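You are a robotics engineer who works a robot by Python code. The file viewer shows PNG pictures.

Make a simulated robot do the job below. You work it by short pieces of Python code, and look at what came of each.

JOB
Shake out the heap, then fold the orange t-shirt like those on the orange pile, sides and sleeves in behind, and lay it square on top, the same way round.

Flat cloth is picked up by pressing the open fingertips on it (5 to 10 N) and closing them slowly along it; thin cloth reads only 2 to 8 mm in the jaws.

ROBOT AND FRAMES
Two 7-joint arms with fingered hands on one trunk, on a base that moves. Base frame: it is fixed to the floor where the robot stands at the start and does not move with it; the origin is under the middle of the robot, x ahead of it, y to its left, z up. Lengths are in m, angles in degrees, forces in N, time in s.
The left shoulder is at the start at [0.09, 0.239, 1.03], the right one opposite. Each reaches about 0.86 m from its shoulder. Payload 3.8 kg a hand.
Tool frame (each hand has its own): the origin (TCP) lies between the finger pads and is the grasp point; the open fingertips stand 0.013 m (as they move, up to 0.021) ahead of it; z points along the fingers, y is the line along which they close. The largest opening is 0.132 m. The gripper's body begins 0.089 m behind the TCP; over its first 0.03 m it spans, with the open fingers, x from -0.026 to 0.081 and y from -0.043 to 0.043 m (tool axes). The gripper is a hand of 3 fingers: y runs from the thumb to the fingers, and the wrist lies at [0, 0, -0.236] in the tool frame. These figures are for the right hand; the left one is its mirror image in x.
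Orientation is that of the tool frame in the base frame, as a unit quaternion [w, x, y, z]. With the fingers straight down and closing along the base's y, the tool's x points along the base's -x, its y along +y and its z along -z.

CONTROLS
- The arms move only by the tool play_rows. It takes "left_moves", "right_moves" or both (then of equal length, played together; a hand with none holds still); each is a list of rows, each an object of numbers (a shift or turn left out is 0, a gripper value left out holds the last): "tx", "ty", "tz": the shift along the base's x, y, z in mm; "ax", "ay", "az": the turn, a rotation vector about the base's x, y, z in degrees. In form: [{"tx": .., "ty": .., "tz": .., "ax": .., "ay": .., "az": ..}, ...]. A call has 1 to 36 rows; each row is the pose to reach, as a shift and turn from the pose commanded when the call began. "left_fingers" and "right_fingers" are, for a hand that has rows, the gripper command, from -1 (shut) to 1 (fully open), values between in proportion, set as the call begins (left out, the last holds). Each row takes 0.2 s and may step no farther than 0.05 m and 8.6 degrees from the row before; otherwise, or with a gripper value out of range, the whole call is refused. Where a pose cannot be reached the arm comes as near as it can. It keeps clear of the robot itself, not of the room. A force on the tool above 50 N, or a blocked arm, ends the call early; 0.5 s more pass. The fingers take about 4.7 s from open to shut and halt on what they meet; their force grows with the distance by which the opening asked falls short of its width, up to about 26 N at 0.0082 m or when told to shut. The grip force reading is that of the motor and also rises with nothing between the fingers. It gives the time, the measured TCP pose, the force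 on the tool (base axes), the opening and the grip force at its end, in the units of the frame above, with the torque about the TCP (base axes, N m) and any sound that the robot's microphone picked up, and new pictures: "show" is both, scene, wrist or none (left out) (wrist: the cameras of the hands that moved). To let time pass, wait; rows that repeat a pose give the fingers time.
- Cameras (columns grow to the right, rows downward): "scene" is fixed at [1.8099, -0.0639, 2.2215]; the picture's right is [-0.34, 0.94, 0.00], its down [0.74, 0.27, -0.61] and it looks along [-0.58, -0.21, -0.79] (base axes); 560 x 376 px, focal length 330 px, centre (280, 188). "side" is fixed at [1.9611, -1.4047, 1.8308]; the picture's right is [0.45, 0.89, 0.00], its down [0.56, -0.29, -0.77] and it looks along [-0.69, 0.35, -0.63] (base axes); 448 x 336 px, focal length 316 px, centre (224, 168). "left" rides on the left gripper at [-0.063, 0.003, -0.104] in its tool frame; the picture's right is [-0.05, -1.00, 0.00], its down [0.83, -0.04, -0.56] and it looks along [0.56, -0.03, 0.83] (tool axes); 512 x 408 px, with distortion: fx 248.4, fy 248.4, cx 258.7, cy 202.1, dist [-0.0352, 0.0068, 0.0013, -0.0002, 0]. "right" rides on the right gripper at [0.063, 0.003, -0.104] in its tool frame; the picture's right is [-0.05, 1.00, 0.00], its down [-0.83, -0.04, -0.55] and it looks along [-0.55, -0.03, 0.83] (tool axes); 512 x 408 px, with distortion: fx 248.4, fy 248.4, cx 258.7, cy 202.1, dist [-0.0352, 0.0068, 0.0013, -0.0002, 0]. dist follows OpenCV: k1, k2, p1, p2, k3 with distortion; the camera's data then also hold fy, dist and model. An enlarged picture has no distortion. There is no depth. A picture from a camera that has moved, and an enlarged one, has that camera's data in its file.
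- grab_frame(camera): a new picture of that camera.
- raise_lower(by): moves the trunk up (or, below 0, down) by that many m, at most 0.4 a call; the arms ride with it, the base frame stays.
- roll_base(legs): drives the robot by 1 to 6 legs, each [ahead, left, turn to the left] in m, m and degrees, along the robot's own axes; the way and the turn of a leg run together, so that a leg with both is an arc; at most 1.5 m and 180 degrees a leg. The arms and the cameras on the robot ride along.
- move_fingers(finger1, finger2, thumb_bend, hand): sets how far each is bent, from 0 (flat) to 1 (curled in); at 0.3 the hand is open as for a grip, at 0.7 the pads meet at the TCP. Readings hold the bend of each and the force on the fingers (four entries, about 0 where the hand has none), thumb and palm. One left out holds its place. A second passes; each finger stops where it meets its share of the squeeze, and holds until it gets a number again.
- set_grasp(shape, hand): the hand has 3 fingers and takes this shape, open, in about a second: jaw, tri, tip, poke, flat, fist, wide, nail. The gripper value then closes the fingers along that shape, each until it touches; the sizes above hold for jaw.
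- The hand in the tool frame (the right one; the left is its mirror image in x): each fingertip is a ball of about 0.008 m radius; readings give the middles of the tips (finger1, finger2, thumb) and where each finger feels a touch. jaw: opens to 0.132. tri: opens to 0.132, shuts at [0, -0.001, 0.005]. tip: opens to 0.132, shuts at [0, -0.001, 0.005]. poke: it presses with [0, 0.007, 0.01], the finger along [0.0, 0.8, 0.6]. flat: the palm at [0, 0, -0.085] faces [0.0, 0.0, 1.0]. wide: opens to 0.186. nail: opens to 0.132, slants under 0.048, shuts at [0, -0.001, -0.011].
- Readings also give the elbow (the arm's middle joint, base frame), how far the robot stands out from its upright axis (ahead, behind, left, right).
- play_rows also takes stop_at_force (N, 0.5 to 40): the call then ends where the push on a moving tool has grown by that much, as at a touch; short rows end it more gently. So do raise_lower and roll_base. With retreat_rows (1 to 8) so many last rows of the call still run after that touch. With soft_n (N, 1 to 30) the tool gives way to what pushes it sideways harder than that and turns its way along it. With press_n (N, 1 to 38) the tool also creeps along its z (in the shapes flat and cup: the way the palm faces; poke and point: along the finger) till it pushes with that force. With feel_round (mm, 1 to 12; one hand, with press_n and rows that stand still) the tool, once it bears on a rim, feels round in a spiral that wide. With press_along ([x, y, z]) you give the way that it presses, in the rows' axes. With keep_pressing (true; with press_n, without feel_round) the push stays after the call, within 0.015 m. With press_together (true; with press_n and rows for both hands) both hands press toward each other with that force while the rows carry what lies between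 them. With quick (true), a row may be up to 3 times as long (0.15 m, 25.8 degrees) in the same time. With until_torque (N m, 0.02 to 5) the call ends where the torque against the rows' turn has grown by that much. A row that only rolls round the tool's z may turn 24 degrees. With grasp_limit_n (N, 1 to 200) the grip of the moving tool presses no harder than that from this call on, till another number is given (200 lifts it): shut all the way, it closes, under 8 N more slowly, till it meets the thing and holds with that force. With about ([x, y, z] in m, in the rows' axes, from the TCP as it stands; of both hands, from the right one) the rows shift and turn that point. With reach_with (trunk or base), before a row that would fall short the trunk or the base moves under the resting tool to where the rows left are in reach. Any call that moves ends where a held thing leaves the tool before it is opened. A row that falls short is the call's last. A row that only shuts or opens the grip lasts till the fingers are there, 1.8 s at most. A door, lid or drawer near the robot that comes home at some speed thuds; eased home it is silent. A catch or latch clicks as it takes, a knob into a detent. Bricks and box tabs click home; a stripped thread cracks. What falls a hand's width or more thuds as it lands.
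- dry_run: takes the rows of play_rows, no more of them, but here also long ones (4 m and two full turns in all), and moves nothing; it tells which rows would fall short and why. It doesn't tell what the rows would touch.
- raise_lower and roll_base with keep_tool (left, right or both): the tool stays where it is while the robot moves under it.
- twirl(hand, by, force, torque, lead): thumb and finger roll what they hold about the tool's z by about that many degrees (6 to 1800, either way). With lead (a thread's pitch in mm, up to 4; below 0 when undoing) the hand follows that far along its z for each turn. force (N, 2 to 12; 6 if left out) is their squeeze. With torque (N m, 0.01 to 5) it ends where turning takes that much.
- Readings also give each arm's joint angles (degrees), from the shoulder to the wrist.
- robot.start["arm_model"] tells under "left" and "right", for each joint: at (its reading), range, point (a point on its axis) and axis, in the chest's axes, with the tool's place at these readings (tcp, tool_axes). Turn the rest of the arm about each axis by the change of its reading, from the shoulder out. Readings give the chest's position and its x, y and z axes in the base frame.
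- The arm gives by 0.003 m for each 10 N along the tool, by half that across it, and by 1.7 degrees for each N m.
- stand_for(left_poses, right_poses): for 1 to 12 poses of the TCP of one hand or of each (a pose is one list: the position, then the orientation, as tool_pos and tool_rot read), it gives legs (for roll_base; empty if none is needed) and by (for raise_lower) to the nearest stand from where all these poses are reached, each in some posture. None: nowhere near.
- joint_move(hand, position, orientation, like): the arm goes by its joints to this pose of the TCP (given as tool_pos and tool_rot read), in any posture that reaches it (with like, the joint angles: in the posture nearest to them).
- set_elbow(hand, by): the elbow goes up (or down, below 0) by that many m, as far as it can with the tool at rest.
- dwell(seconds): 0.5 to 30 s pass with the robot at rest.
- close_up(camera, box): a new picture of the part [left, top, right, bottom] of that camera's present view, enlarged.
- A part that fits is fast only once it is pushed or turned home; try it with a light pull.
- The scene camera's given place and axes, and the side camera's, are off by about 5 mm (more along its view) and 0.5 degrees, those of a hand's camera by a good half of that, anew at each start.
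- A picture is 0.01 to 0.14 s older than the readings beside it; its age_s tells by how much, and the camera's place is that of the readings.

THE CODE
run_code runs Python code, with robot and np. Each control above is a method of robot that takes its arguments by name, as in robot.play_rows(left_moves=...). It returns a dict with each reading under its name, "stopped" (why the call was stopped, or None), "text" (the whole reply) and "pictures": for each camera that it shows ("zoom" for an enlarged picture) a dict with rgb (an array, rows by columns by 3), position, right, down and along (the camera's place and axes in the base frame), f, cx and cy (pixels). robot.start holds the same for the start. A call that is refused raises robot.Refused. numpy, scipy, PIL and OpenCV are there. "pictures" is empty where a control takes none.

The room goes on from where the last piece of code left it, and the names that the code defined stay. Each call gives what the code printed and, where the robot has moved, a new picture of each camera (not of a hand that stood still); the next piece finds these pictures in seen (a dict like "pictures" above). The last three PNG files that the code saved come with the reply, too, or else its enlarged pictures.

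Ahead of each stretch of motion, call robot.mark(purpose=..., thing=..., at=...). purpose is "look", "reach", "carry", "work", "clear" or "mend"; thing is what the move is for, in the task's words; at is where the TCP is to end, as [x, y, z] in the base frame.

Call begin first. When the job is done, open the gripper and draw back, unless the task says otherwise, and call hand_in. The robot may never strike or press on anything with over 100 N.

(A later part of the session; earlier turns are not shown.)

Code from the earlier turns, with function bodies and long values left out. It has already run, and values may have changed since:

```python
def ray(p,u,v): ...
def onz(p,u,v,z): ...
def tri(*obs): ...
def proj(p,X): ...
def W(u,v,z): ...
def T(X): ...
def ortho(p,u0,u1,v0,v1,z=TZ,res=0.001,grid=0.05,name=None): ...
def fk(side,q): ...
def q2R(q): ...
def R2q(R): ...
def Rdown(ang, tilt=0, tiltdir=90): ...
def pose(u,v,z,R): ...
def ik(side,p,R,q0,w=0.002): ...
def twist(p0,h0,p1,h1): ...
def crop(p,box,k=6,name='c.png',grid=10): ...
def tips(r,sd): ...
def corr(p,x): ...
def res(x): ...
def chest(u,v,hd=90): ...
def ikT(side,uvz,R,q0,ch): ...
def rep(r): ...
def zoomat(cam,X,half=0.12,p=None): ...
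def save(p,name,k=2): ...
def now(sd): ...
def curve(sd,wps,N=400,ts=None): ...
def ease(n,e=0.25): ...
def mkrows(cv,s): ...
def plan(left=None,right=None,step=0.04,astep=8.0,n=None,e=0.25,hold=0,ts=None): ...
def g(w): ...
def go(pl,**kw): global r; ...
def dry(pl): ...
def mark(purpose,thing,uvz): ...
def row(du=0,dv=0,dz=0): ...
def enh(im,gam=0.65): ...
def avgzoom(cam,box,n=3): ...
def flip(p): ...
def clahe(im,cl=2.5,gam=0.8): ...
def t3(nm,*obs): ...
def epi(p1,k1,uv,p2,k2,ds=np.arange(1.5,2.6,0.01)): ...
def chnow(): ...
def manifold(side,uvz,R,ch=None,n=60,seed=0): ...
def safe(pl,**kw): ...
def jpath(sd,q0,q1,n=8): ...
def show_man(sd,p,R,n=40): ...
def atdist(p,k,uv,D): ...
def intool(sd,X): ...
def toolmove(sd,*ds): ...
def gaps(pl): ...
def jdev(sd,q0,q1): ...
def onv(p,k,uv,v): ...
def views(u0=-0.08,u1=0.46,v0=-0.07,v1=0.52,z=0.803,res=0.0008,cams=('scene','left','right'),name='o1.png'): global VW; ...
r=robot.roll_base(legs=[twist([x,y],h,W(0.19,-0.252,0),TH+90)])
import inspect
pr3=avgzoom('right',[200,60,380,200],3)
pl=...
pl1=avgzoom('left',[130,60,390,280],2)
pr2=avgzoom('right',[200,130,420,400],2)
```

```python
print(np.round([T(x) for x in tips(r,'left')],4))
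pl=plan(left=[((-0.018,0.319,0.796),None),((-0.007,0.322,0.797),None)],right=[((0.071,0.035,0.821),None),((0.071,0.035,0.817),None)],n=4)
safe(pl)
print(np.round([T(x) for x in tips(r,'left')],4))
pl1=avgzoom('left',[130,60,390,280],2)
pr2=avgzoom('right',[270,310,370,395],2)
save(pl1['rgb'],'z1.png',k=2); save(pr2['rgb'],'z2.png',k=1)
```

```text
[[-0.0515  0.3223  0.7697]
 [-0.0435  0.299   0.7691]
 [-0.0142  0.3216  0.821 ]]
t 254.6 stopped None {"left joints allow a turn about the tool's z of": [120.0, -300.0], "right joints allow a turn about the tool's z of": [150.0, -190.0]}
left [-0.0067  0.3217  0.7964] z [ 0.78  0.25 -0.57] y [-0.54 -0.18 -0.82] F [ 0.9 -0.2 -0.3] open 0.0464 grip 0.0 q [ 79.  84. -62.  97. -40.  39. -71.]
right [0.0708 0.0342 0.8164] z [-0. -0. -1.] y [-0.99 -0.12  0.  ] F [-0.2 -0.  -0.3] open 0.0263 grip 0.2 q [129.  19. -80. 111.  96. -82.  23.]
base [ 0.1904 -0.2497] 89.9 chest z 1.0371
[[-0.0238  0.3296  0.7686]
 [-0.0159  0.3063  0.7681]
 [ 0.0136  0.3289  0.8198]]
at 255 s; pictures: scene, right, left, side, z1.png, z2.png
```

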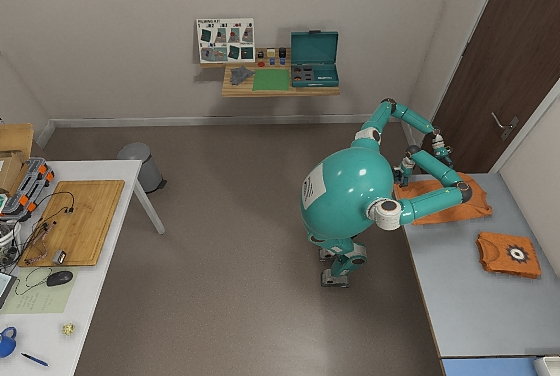

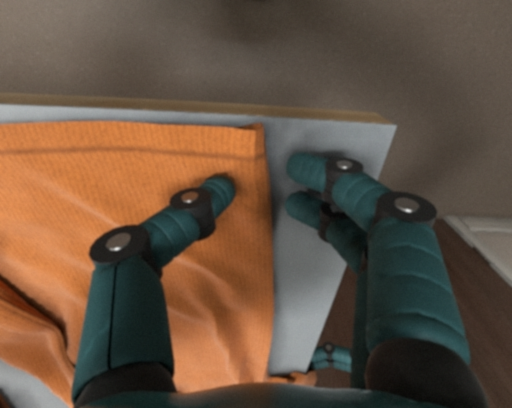

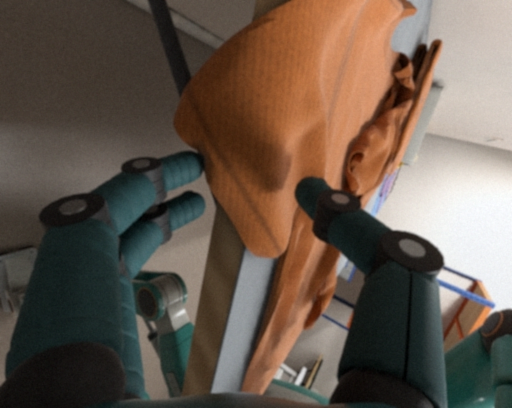

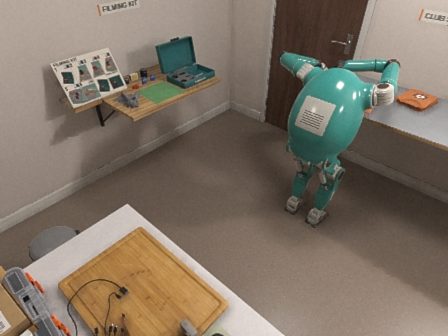

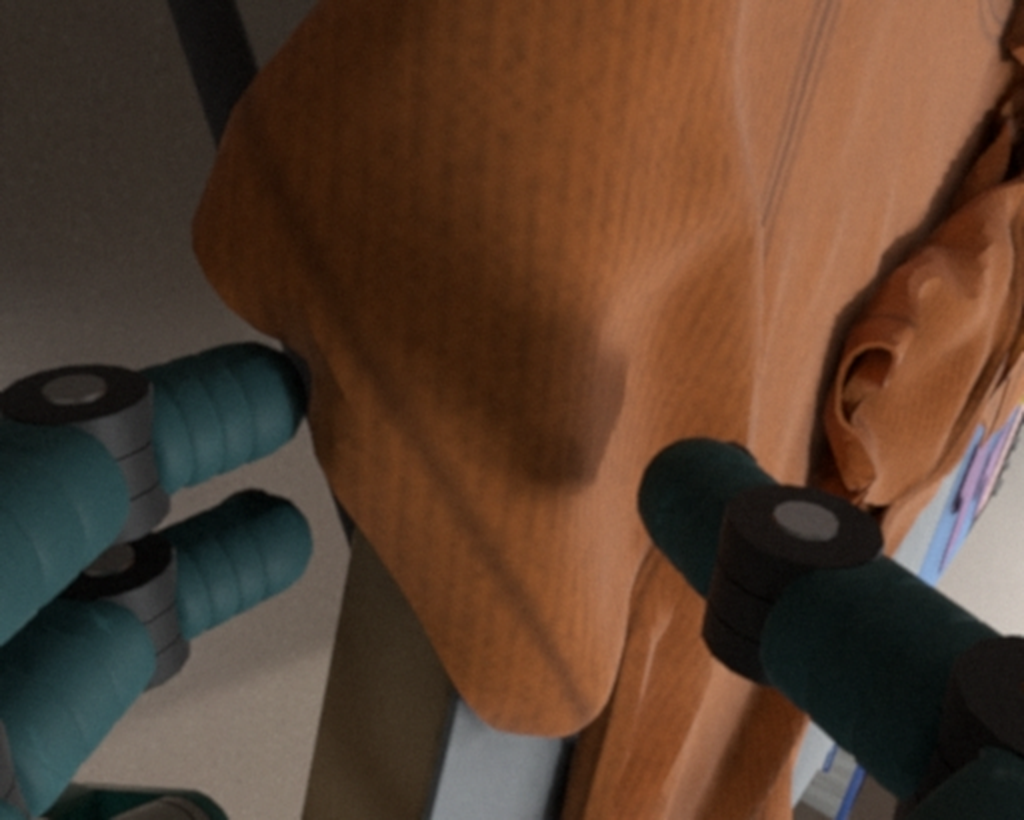

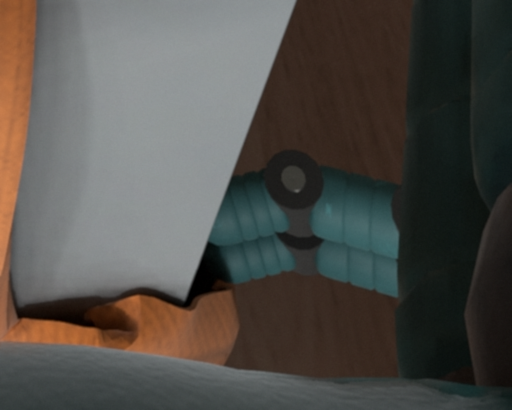

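```python
pl=plan(left=[((-0.013,0.318,0.815),None)],n=7,e=0.01,hold=3)
safe(pl,left_fingers=-1)
go(dict(right_moves=[{}]*5),press_n=5,press_along=[0,0,-1])
go(dict(right_moves=[{}]*8),press_n=5,press_along=[0,0,-1],right_fingers=-1)
a=avgzoom('left',[150,80,370,270],2); b_=avgzoom('right',[150,80,370,270],2)
save(np.hstack([a['rgb'],b_['rgb']]),'z.png',k=1)
```

```text
t 257.2 stopped None {"left joints allow a turn about the tool's z of": [120.0, -290.0]}
left [-0.0129  0.3186  0.8161] z [ 0.78  0.25 -0.57] y [-0.54 -0.18 -0.82] F [ 1.2 -0.2 -0.2] open 0.0 grip 0.0 q [ 79.  86. -61.  98. -39.  40. -70.]
right [0.0708 0.0343 0.8165] z [-0. -0. -1.] y [-0.99 -0.12  0.  ] F [-0.1  0.1 -0.4] open 0.0263 grip 0.1 q [129.  19. -80. 111.  96. -82.  23.]
base [ 0.1904 -0.2497] 89.9 chest z 1.0371
t 258.7 stopped None {"right joints allow a turn about the tool's z of": [150.0, -190.0]}
left [-0.0127  0.3184  0.8159] z [ 0.78  0.25 -0.57] y [-0.54 -0.18 -0.82] F [ 0.9 -0.4 -0.3] open 0.0 grip 25.6 q [ 79.  86. -61.  98. -39.  40. -70.]
right [0.071  0.034  0.8128] z [ 0. -0. -1.] y [-0.99 -0.12 -0.  ] F [0.5 0.1 4.9] open 0.0266 grip 0.0 q [128.  18. -80. 111.  95. -82.  23.]
base [ 0.1904 -0.2497] 89.9 chest z 1.0371
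t 262.1 stopped None {"right joints allow a turn about the tool's z of": [150.0, -190.0]}
left [-0.0128  0.3184  0.8161] z [ 0.78  0.25 -0.57] y [-0.54 -0.18 -0.82] F [ 0.9 -0.4 -0.3] open 0.0 grip 25.9 q [ 79.  86. -61.  98. -39.  40. -70.]
right [0.071  0.0341 0.813 ] z [-0. -0. -1.] y [-0.99 -0.12  0.  ] F [ 0.6 -0.   5.1] open 0.0 grip 25.7 q [128.  19. -80. 111.  95. -82.  23.]
base [ 0.1904 -0.2497] 89.9 chest z 1.0371
at 265 s; pictures: scene, right, left, side, z.png
```

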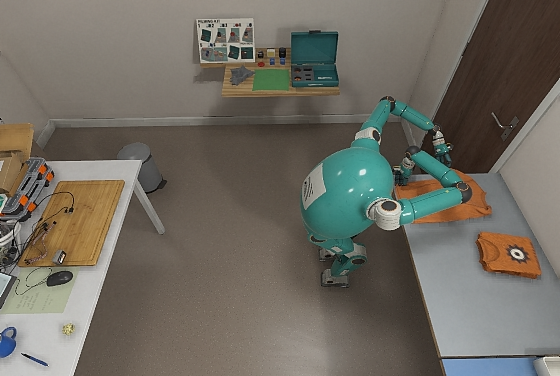

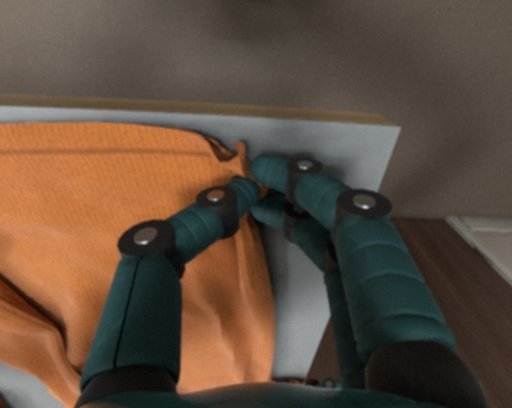

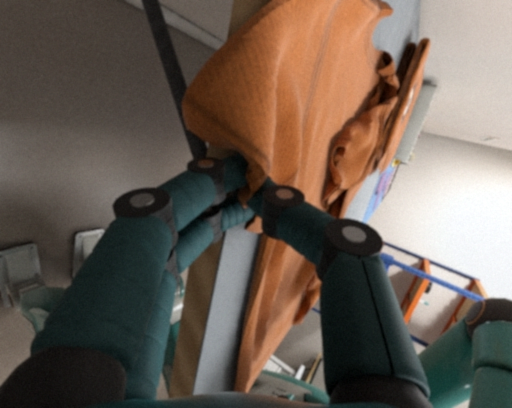

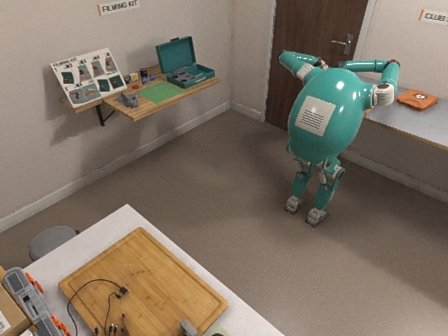

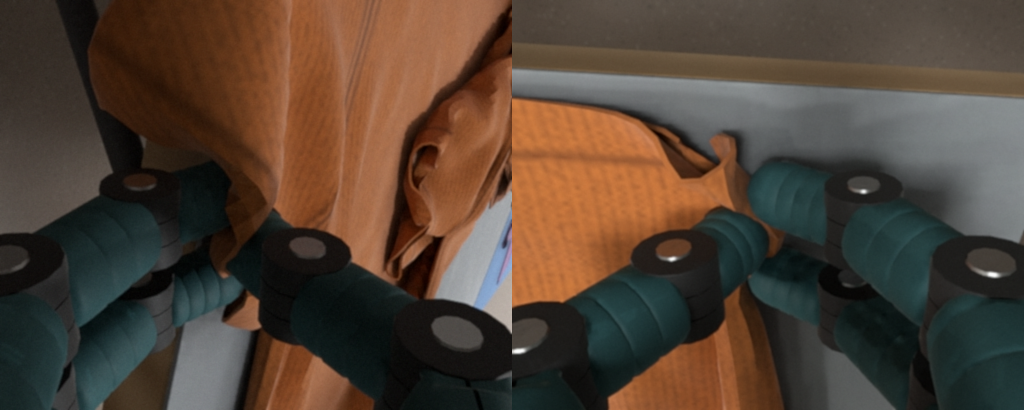

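```python
mark('work','fold the left side and sleeve of the orange t-shirt in behind',(0.228,0.338,0.845))
pl=plan(left=[((-0.002,0.322,0.862),Rdown(196,42,20)),((0.045,0.327,0.906),Rdown(190,22,30)),((0.11,0.330,0.922),Rdown(180,8,90)),((0.165,0.332,0.908),Rdown(170,17,135))],
        right=[((0.076,0.035,0.838),Rdown(187)),((0.098,0.037,0.861),Rdown(187,4,187)),((0.136,0.040,0.873),Rdown(187,12,187)),((0.170,0.044,0.866),Rdown(187,20,187))],step=0.02,astep=6)
print(len(pl['left_moves']),gaps(pl))
safe(pl)
views(-0.05,0.45,-0.05,0.55,0.80,0.0012)
```

```text
16 [0.297 0.297 0.298 0.298 0.299 0.299 0.299 0.299 0.298 0.297 0.296 0.295
 0.293 0.292 0.291 0.291]
t 269.8 stopped None {"left joints allow a turn about the tool's z of": [140.0, -200.0], "right joints allow a turn about the tool's z of": [150.0, -190.0]}
left [0.1649 0.3316 0.9074] z [-0.2   0.21 -0.96] y [-0.96  0.15  0.24] F [0.4 0.3 0.2] open 0.0 grip 26.1 q [133.  37. -85.  80. -89.  95. -30.]
right [0.1696 0.044  0.8641] z [-0.34 -0.04 -0.94] y [-0.93 -0.12  0.34] F [ 0.   0.1 -0.2] open 0.0 grip 26.1 q [117.  51. -68. 138.  93. -72.  17.]
base [ 0.1904 -0.2497] 89.9 chest z 1.0403
at 270 s; pictures: scene, right, left, side, o1.png
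```

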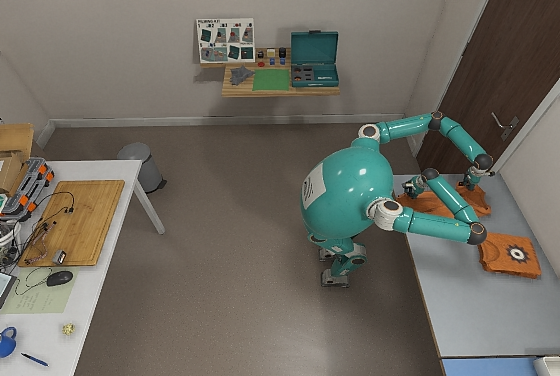

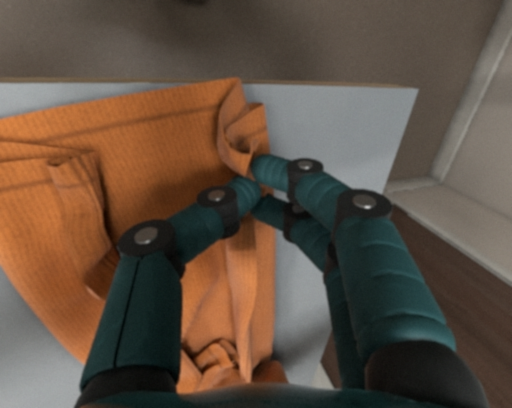

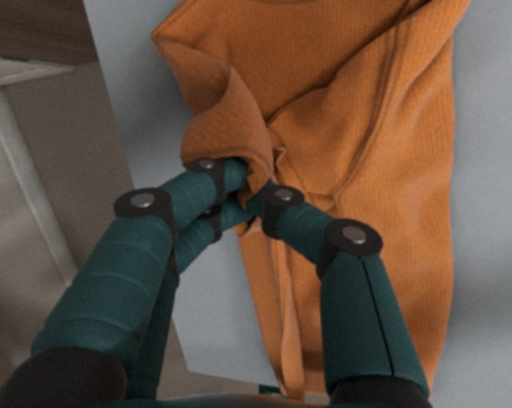

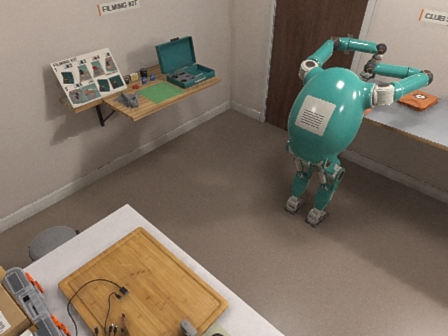

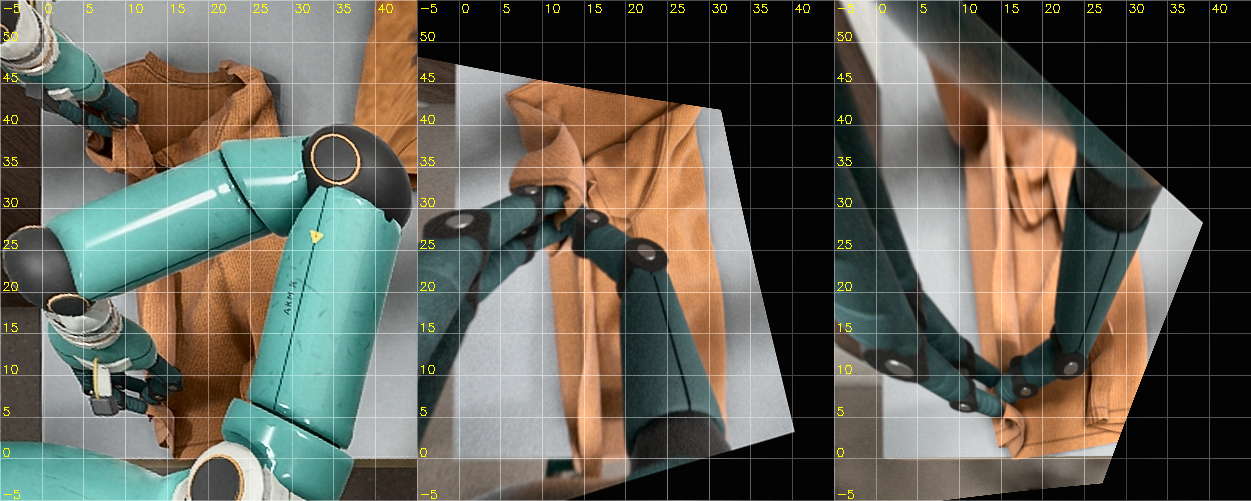

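```python
pl=plan(left=[((0.200,0.330,0.885),Rdown(160,22,138)),((0.225,0.328,0.850),Rdown(150,28,138))],
        right=[((0.192,0.048,0.853),Rdown(187,26,187)),((0.207,0.051,0.832),Rdown(187,32,187))],step=0.015,astep=5)
print(len(pl['left_moves']),gaps(pl))
safe(pl)
views(-0.0,0.42,-0.05,0.55,0.803,0.001)
```

```text
7 [0.29  0.287 0.285 0.283 0.281 0.279 0.278]
t 271.7 stopped stopped in row 7 (right hand): the arm was blocked (forearm on something outside); the commanded pose is now the measured one {"left joints allow a turn about the tool's z of": [130.0, -220.0], "right joints allow a turn about the tool's z of": [170.0, -170.0], 'the right forearm leant on something, up to 49 N': '', 'hardest press of base, trunk or arm so far': '35 N', 'stops so far': 1, 'stopped in row 7 (right hand)': 'the arm was blocked (forearm on something outside); the commanded pose is now the measured one'}
left [0.2208 0.3268 0.8553] z [-0.34  0.31 -0.89] y [-0.8   0.41  0.44] F [0.5 0.8 0.7] open 0.0 grip 25.9 q [132.  22. -91.  72. -96.  95. -42.]
right [0.2063 0.0536 0.8393] z [-0.52 -0.06 -0.85] y [-0.84 -0.12  0.52] F [ 0.   0.1 -0.1] open 0.0 grip 25.8 q [ 72.  43. -29. 144.  82. -96.   1.]
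base [ 0.1903 -0.2498] 89.9 chest z 1.038
at 272 s; hardest press of base, trunk or arm so far: 35 N; pictures: scene, right, left, side, o1.png
```

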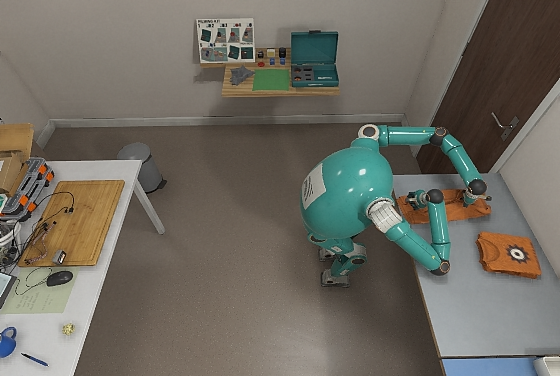

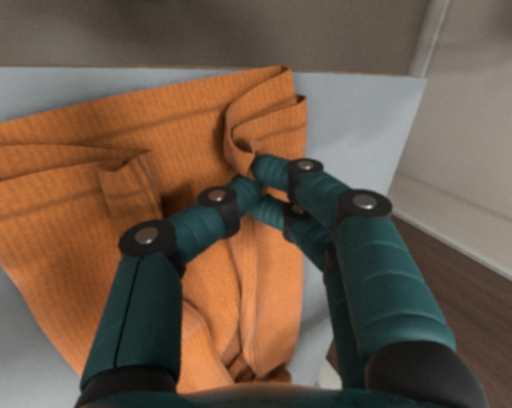

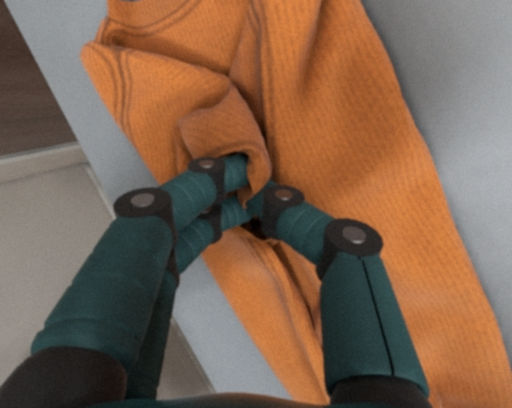

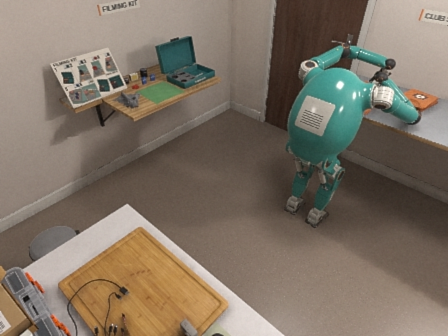

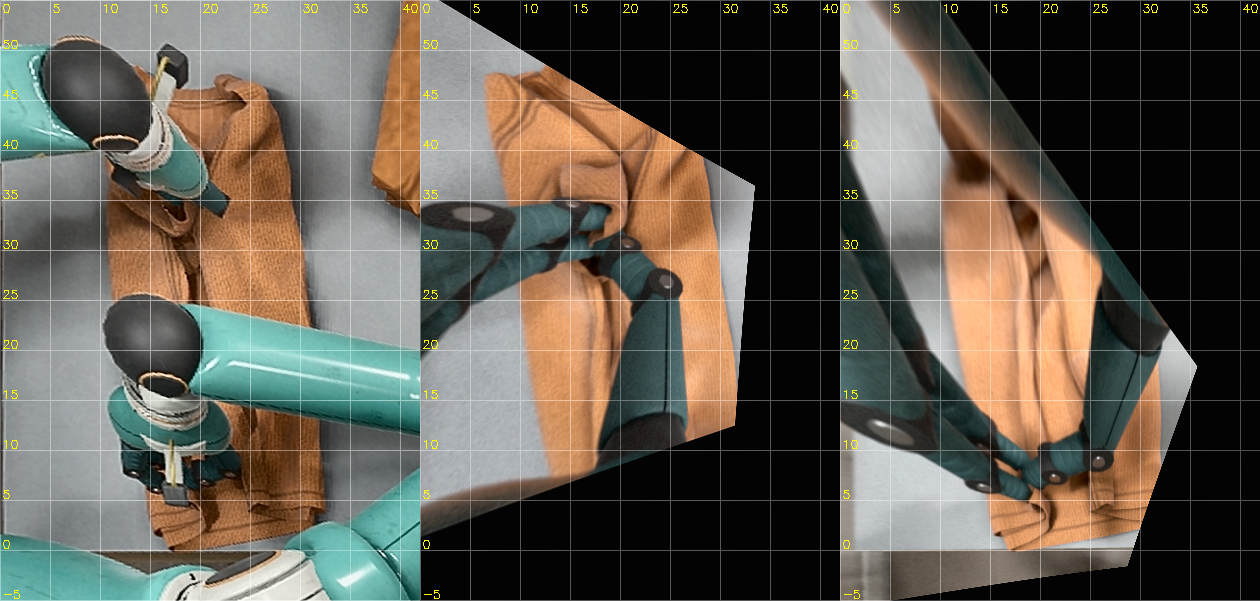

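```python
print(r['text'])
for k in r:
    if 'elbow' in k: print(k,r[k],np.round(T(np.array(r[k])),3) if isinstance(r[k],list) and len(r[k])==3 else '')
p=avgzoom('side',[330,40,448,150],2); save(p['rgb'],'z1.png',k=2)
```

```text
clock: 271.7
left_tool_pos: [0.5774, 0.4814, 0.8553]
left_tool_rot: [-0.108, -0.637, 0.734, 0.209]
left_contact_force: [0.2, 0.9, 0.7]
left_ft_torque: [-0.17, -0.02, 0.07]
left_opening: 0.0
left_finger_force: 25.9
left_shape: jaw
left_bend: [0.72, 0.71, 0.7]
left_finger forces: [0.1, 0.0, 0.1, 0.0, 0.1, 0.1]
left_fingertips: [[-0.0123, 0.0021, 0.0064], [0.012, 0.0038, 0.0043], [0.0005, -0.0042, 0.0041]]
left_joint angles: [132.5, 22.2, -91.1, 72.2, -95.9, 95.3, -41.6]
left_elbow: [0.452, 0.2521, 1.11]
right_tool_pos: [0.6598, 0.2205, 0.8393]
right_tool_rot: [0.23, 0.826, -0.494, -0.145]
right_contact_force: [0.0, 0.1, -0.1]
right_ft_torque: [-0.02, 0.01, 0.02]
right_opening: 0.0
right_finger_force: 25.8
right_shape: jaw
right_bend: [0.72, 0.73, 0.7]
right_finger forces: [0.0, 0.1, 0.0, 0.0, 0.0, 0.0]
right_fingertips: [[0.012, 0.0024, 0.0051], [-0.0119, 0.0012, 0.0047], [-0.0008, -0.0076, 0.0041]]
right_joint angles: [72.1, 43.0, -29.3, 143.8, 81.9, -95.9, 0.7]
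right_elbow: [0.9929, 0.3691, 0.8621]
left joints allow a turn about the tool's z of: [130.0, -220.0]
right joints allow a turn about the tool's z of: [170.0, -170.0]
the right forearm leant on something, up to 49 N
trunk travel left (down, up): [-0.339, 0.143]
robot x, y, heading: [0.7515, -0.0692, 110.5]
stands out: [0.62, 0.28, 0.3, 0.46]
chest position: [0.7332, -0.026, 1.038]
chest axes: [[-0.3012, 0.8125, -0.4991], [-0.9375, -0.3479, -0.0008], [-0.1743, 0.4677, 0.8666]]
hardest press of base, trunk or arm so far: 35 N
stops so far: 1
stopped in row 7 (right hand): the arm was blocked (forearm on something outside); the commanded pose is now the measured one
left_elbow [0.452, 0.2521, 1.11] [0.023 0.156 1.11 ]
right_elbow [0.9929, 0.3691, 0.8621] [0.57  0.076 0.862]
at 272 s; hardest press of base, trunk or arm so far: 35 N; pictures: z1.png
```

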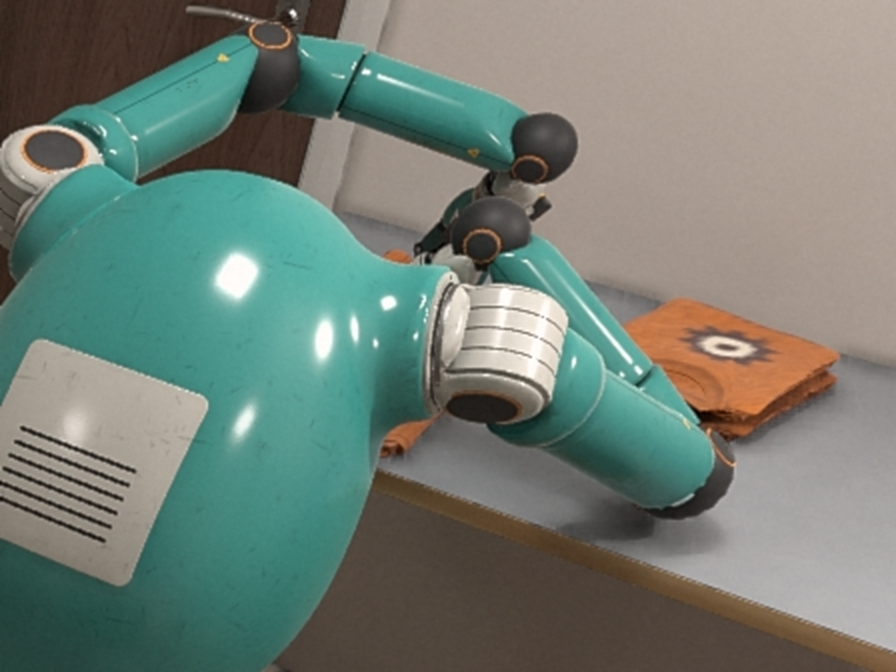

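```python
mark('mend','raise the right elbow off the table',(0.206,0.054,0.839))
r=robot.set_elbow(hand='right',by=0.20); rep(r)
print(np.round(T(np.array(r['right_elbow'])),3))
views(-0.0,0.42,-0.05,0.55,0.803,0.001)
```

```text
t 272.6 stopped None {'right hand out of reach, approached as far as the arm can': 'row 1', 'the right forearm leant on something, up to 11 N': '', 'hardest press of base, trunk or arm so far': '35 N', 'stops so far': 1}
left [0.2219 0.3276 0.8555] z [-0.34  0.31 -0.89] y [-0.8   0.41  0.45] F [0.2 0.7 0.6] open 0.0 grip 25.9 q [132.  22. -91.  72. -96.  95. -42.]
right [0.2066 0.0539 0.8391] z [-0.52 -0.06 -0.85] y [-0.84 -0.12  0.52] F [ 0.2 -0.2 -0.3] open 0.0 grip 26.1 q [ 74.  45. -31. 144.  82. -93.   1.]
base [ 0.1904 -0.2497] 89.9 chest z 1.0382
[0.578 0.079 0.874]
at 273 s; hardest press of base, trunk or arm so far: 35 N; pictures: scene, side, o1.png
```

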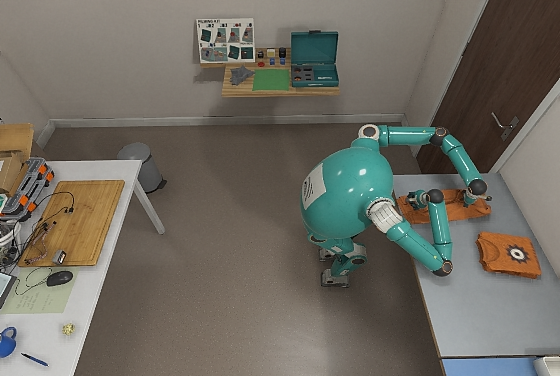

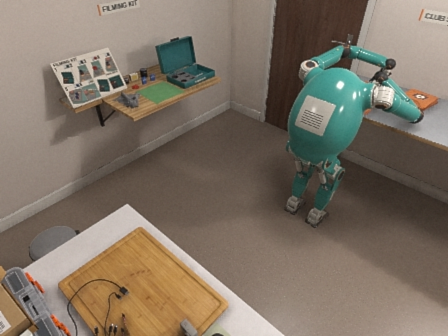

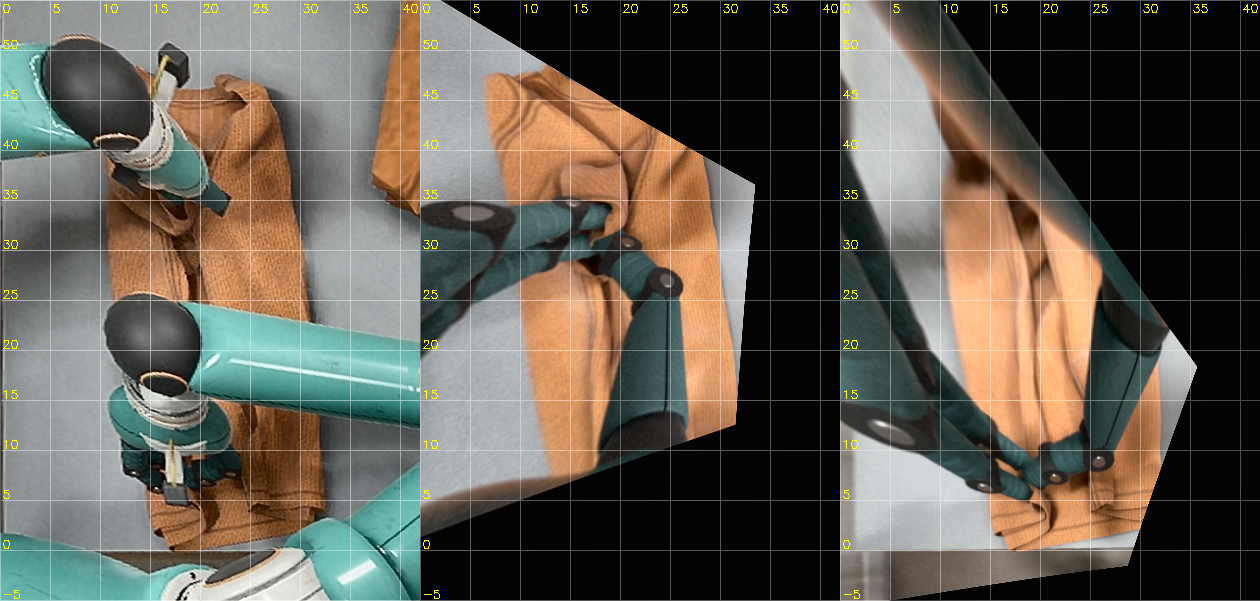

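```python
r=robot.raise_lower(by=0.06,keep_tool='both'); rep(r)
print(np.round(T(np.array(r['right_elbow'])),3),np.round(T(np.array(r['left_elbow'])),3),np.round(T(np.array(r['chest position'])),3),r['chest axes'])
```

```text
t 274.9 stopped None {'hardest press of base, trunk or arm so far': '35 N', 'stops so far': 1}
left [0.2222 0.3275 0.8552] z [-0.34  0.31 -0.89] y [-0.8   0.41  0.45] F [0.1 0.8 0.6] open 0.0 grip 25.9 q [122.  17. -95.  67. -98.  89. -42.]
right [0.2061 0.054  0.8389] z [-0.52 -0.06 -0.85] y [-0.84 -0.12  0.52] F [ 0.2 -0.1 -0.4] open 0.0 grip 25.6 q [ 60.  46. -39. 139.  73. -86.  -9.]
base [ 0.1904 -0.2497] 89.9 chest z 1.0992
[0.597 0.031 0.913] [0.036 0.143 1.141] [ 0.189 -0.217  1.099] [[-0.3179, 0.8563, -0.407], [-0.9375, -0.348, 0.0], [-0.1416, 0.3815, 0.9134]]
at 275 s; hardest press of base, trunk or arm so far: 35 N; pictures: scene, side
```

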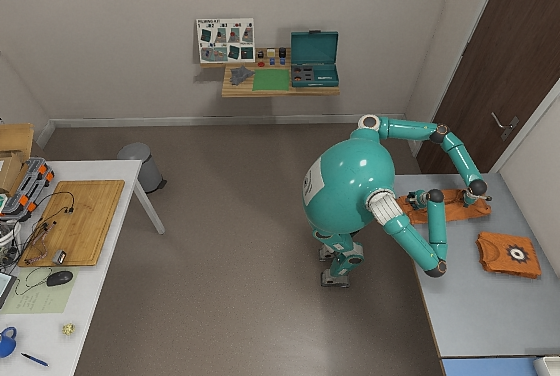

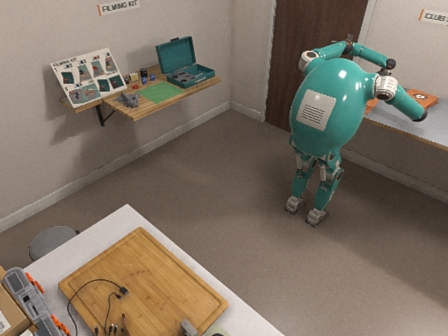

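```python
r=robot.set_elbow(hand='right',by=0.20); rep(r)
def elb(): print('elbows L',np.round(T(np.array(r['left_elbow'])),3),'R',np.round(T(np.array(r['right_elbow'])),3))
elb()
views(-0.0,0.42,-0.05,0.55,0.803,0.001)
a=avgzoom('left',[60,0,380,260],2); save(a['rgb'],'z1.png',k=2)
```

```text
t 276.5 stopped None {'hardest press of base, trunk or arm so far': '35 N', 'stops so far': 1}
left [0.2219 0.3275 0.8557] z [-0.34  0.31 -0.89] y [-0.8   0.41  0.44] F [0.4 0.4 0.4] open 0.0 grip 25.9 q [122.  17. -95.  67. -98.  89. -42.]
right [0.2072 0.0542 0.8391] z [-0.52 -0.06 -0.85] y [-0.85 -0.12  0.52] F [-0.4 -0.1  0. ] open 0.0 grip 25.9 q [100.  65. -85. 141.  76. -47.   3.]
base [ 0.1904 -0.2497] 89.9 chest z 1.1002
elbows L [0.036 0.143 1.142] R [0.621 0.085 1.106]
at 276 s; hardest press of base, trunk or arm so far: 35 N; pictures: scene, side, o1.png, z1.png
```

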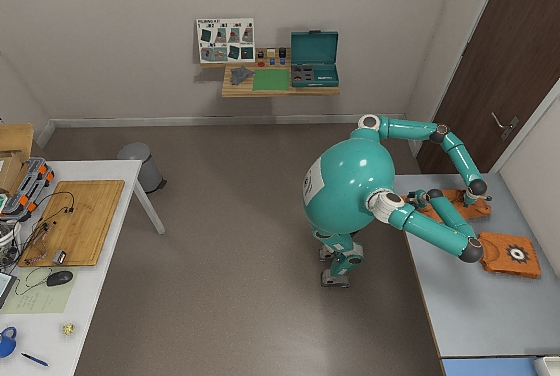

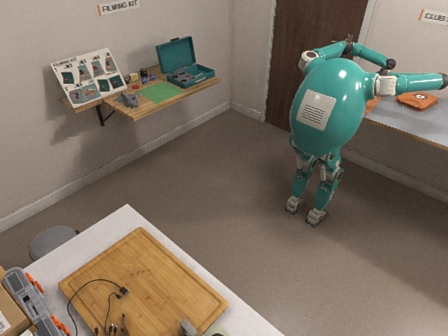

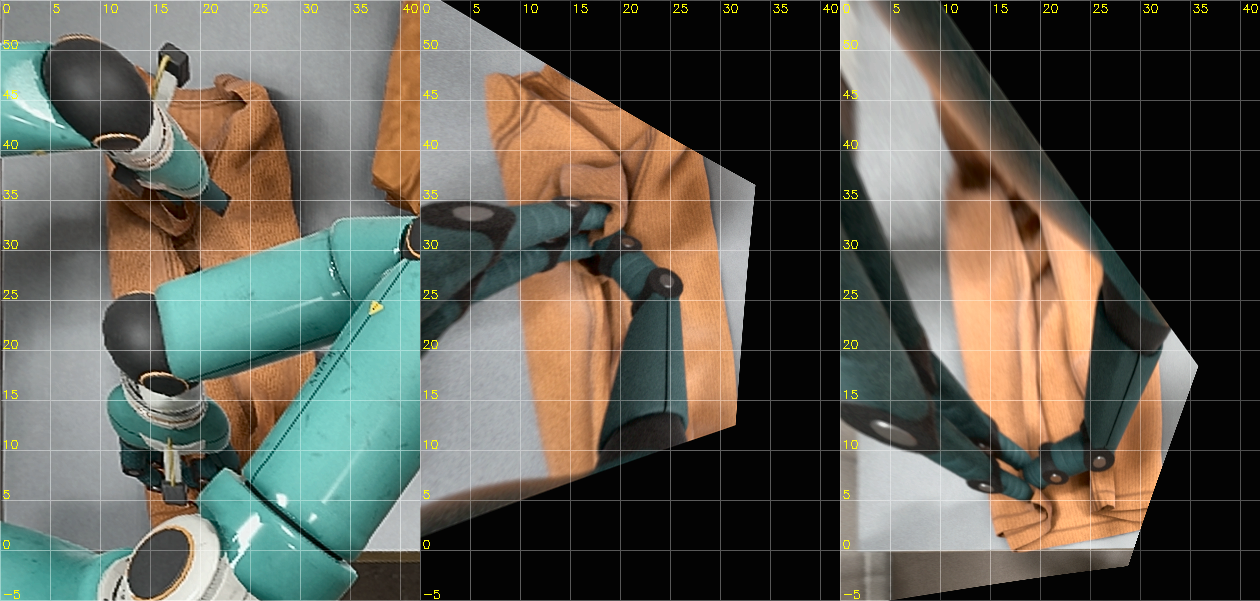

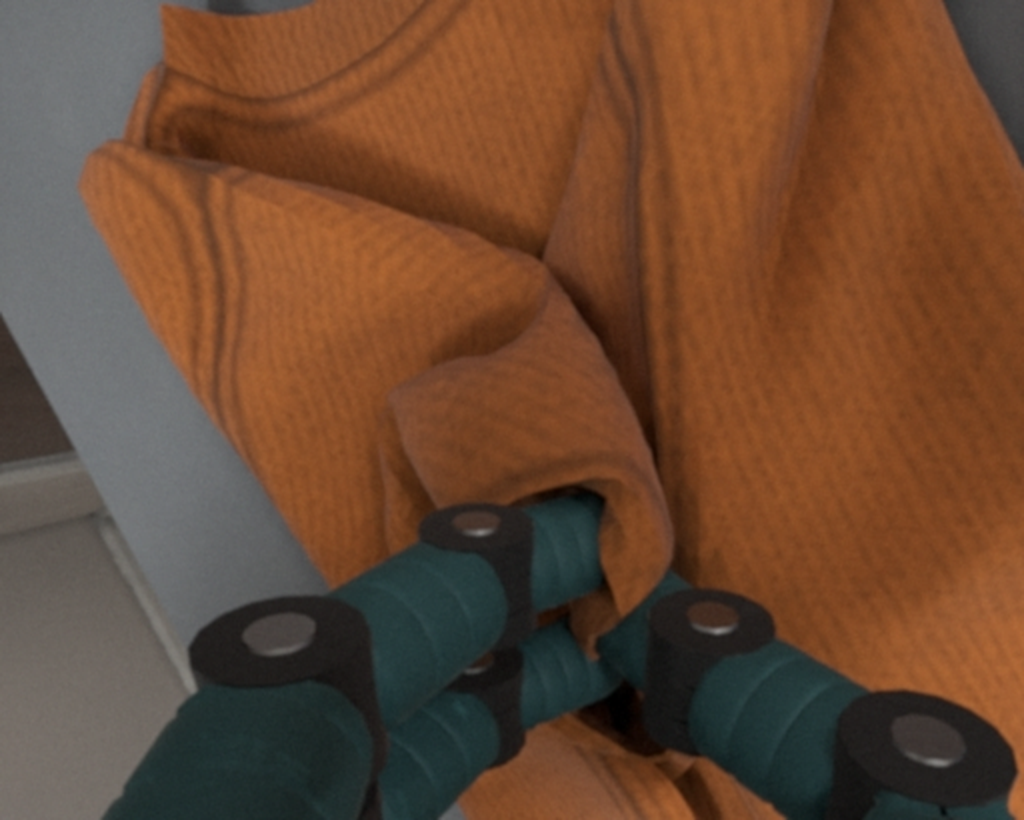

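```python
mark('work','fold the left side and sleeve of the orange t-shirt in behind',(0.229,0.328,0.843))
pl=plan(left=[((0.229,0.328,0.843),Rdown(150,28,138))],right=[((0.197,0.054,0.826),Rdown(187,18,187))],step=0.01,astep=4)
safe(pl); elb()
mark('clear','left side of the orange t-shirt',(0.26,0.33,0.89))
go(dict(left_moves=[{}]*2,right_moves=[{}]*2),left_fingers=g(0.022),right_fingers=g(0.022))
pl=plan(left=[((0.252,0.336,0.850),Rdown(150,28,138)),((0.262,0.325,0.895),Rdown(160,20,130))],
        right=[((0.216,0.058,0.832),Rdown(187,12,187)),((0.245,0.075,0.885),Rdown(190,0,187))],step=0.02,astep=6)
safe(pl); elb()
views(-0.0,0.42,-0.05,0.55,0.803,0.001)
```

```text
t 277.9 stopped None {"left joints allow a turn about the tool's z of": [130.0, -220.0], "right joints allow a turn about the tool's z of": [160.0, -190.0], 'hardest press of base, trunk or arm so far': '35 N', 'stops so far': 1}
left [0.2294 0.3284 0.8434] z [-0.36  0.31 -0.88] y [-0.78  0.42  0.46] F [0.2 0.6 0.5] open 0.0 grip 26.4 q [122.  14. -96.  64. -99.  88. -44.]
right [0.1965 0.0538 0.8262] z [-0.31 -0.04 -0.95] y [-0.94 -0.12  0.31] F [ 0.1 -0.3  0.4] open 0.0 grip 26.2 q [107.  52. -87. 136.  78. -60.  13.]
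base [ 0.1904 -0.2497] 89.9 chest z 1.0998
elbows L [0.049 0.14  1.132] R [0.555 0.125 1.116]
t 279.7 stopped None {"left joints allow a turn about the tool's z of": [130.0, -220.0], "right joints allow a turn about the tool's z of": [160.0, -190.0], 'hardest press of base, trunk or arm so far': '35 N', 'stops so far': 1}
left [0.2295 0.3283 0.8432] z [-0.36  0.31 -0.88] y [-0.78  0.42  0.46] F [0.4 0.7 0.4] open 0.0187 grip 4.3 q [122.  14. -96.  64. -99.  88. -44.]
right [0.1965 0.0538 0.8261] z [-0.31 -0.04 -0.95] y [-0.94 -0.12  0.31] F [ 0.3 -0.2  0.1] open 0.0241 grip 0.0 q [107.  52. -87. 136.  78. -60.  13.]
base [ 0.1904 -0.2497] 89.9 chest z 1.0998
t 282.7 stopped None {"left joints allow a turn about the tool's z of": [130.0, -210.0], "right joints allow a turn about the tool's z of": [170.0, -170.0], 'hardest press of base, trunk or arm so far': '35 N', 'stops so far': 1}
left [0.2618 0.3251 0.8953] z [-0.22  0.26 -0.94] y [-0.91  0.3   0.29] F [0.4 0.7 0.2] open 0.022 grip 0.0 q [125.  16. -89.  62. -94.  88. -38.]
right [0.245  0.0759 0.8848] z [-0.  0. -1.] y [-0.99 -0.17  0.  ] F [ 0.2 -0.1 -0.2] open 0.0241 grip 0.1 q [120.  52. -85. 132.  96. -78.   6.]
base [ 0.1904 -0.2497] 89.9 chest z 1.0998
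elbows L [0.044 0.138 1.156] R [0.535 0.124 1.181]
at 283 s; hardest press of base, trunk or arm so far: 35 N; pictures: scene, right, left, side, o1.png
```

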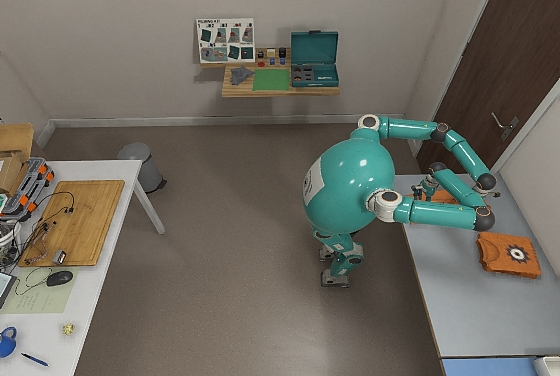

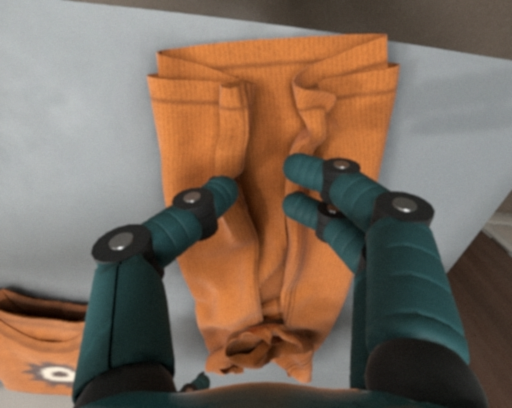

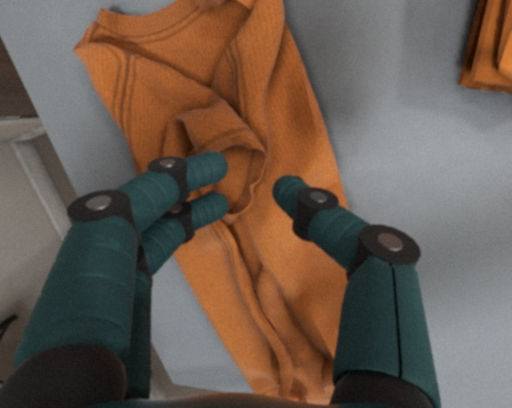

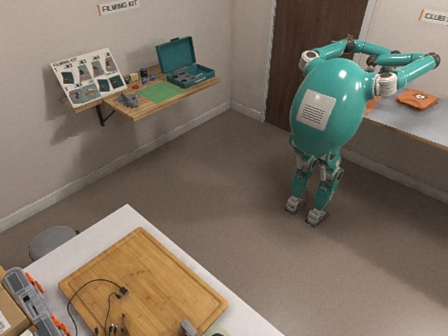

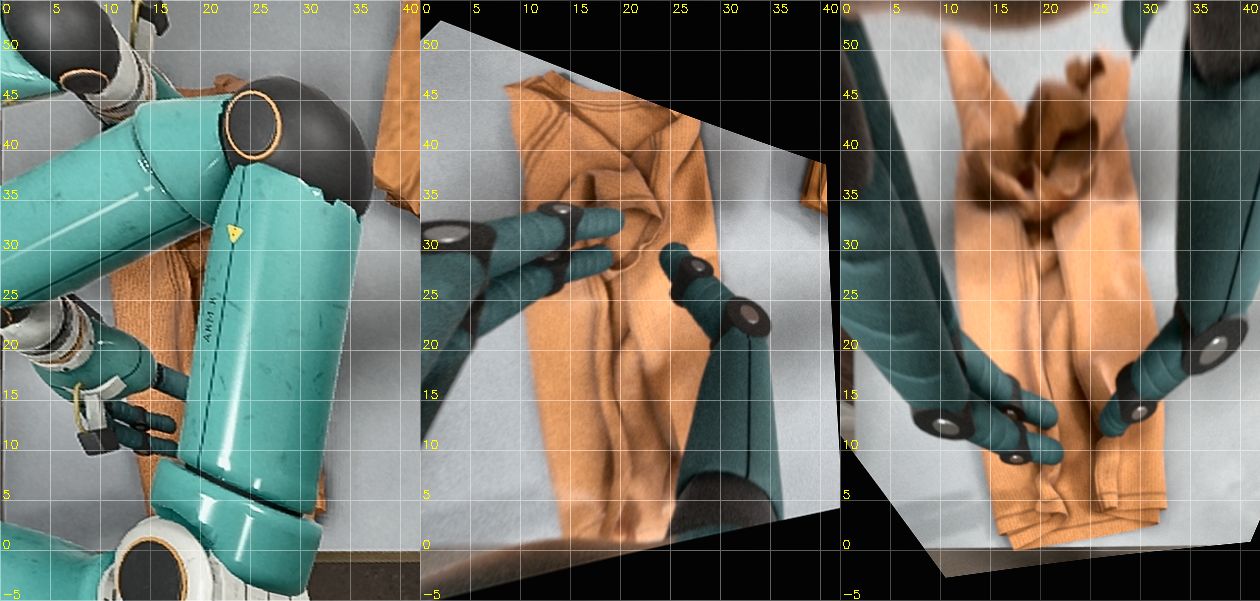

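```python
pL=avgzoom('left',[60,0,340,230],3)
pR=avgzoom('right',[190,290,330,400],3)
pH=avgzoom('right',[130,10,420,200],3)
save(pL['rgb'],'z1.png',k=2); save(pR['rgb'],'z2.png',k=2); save(pH['rgb'],'z3.png',k=2)
```

```text
at 283 s; hardest press of base, trunk or arm so far: 35 N; pictures: z1.png, z2.png, z3.png
```

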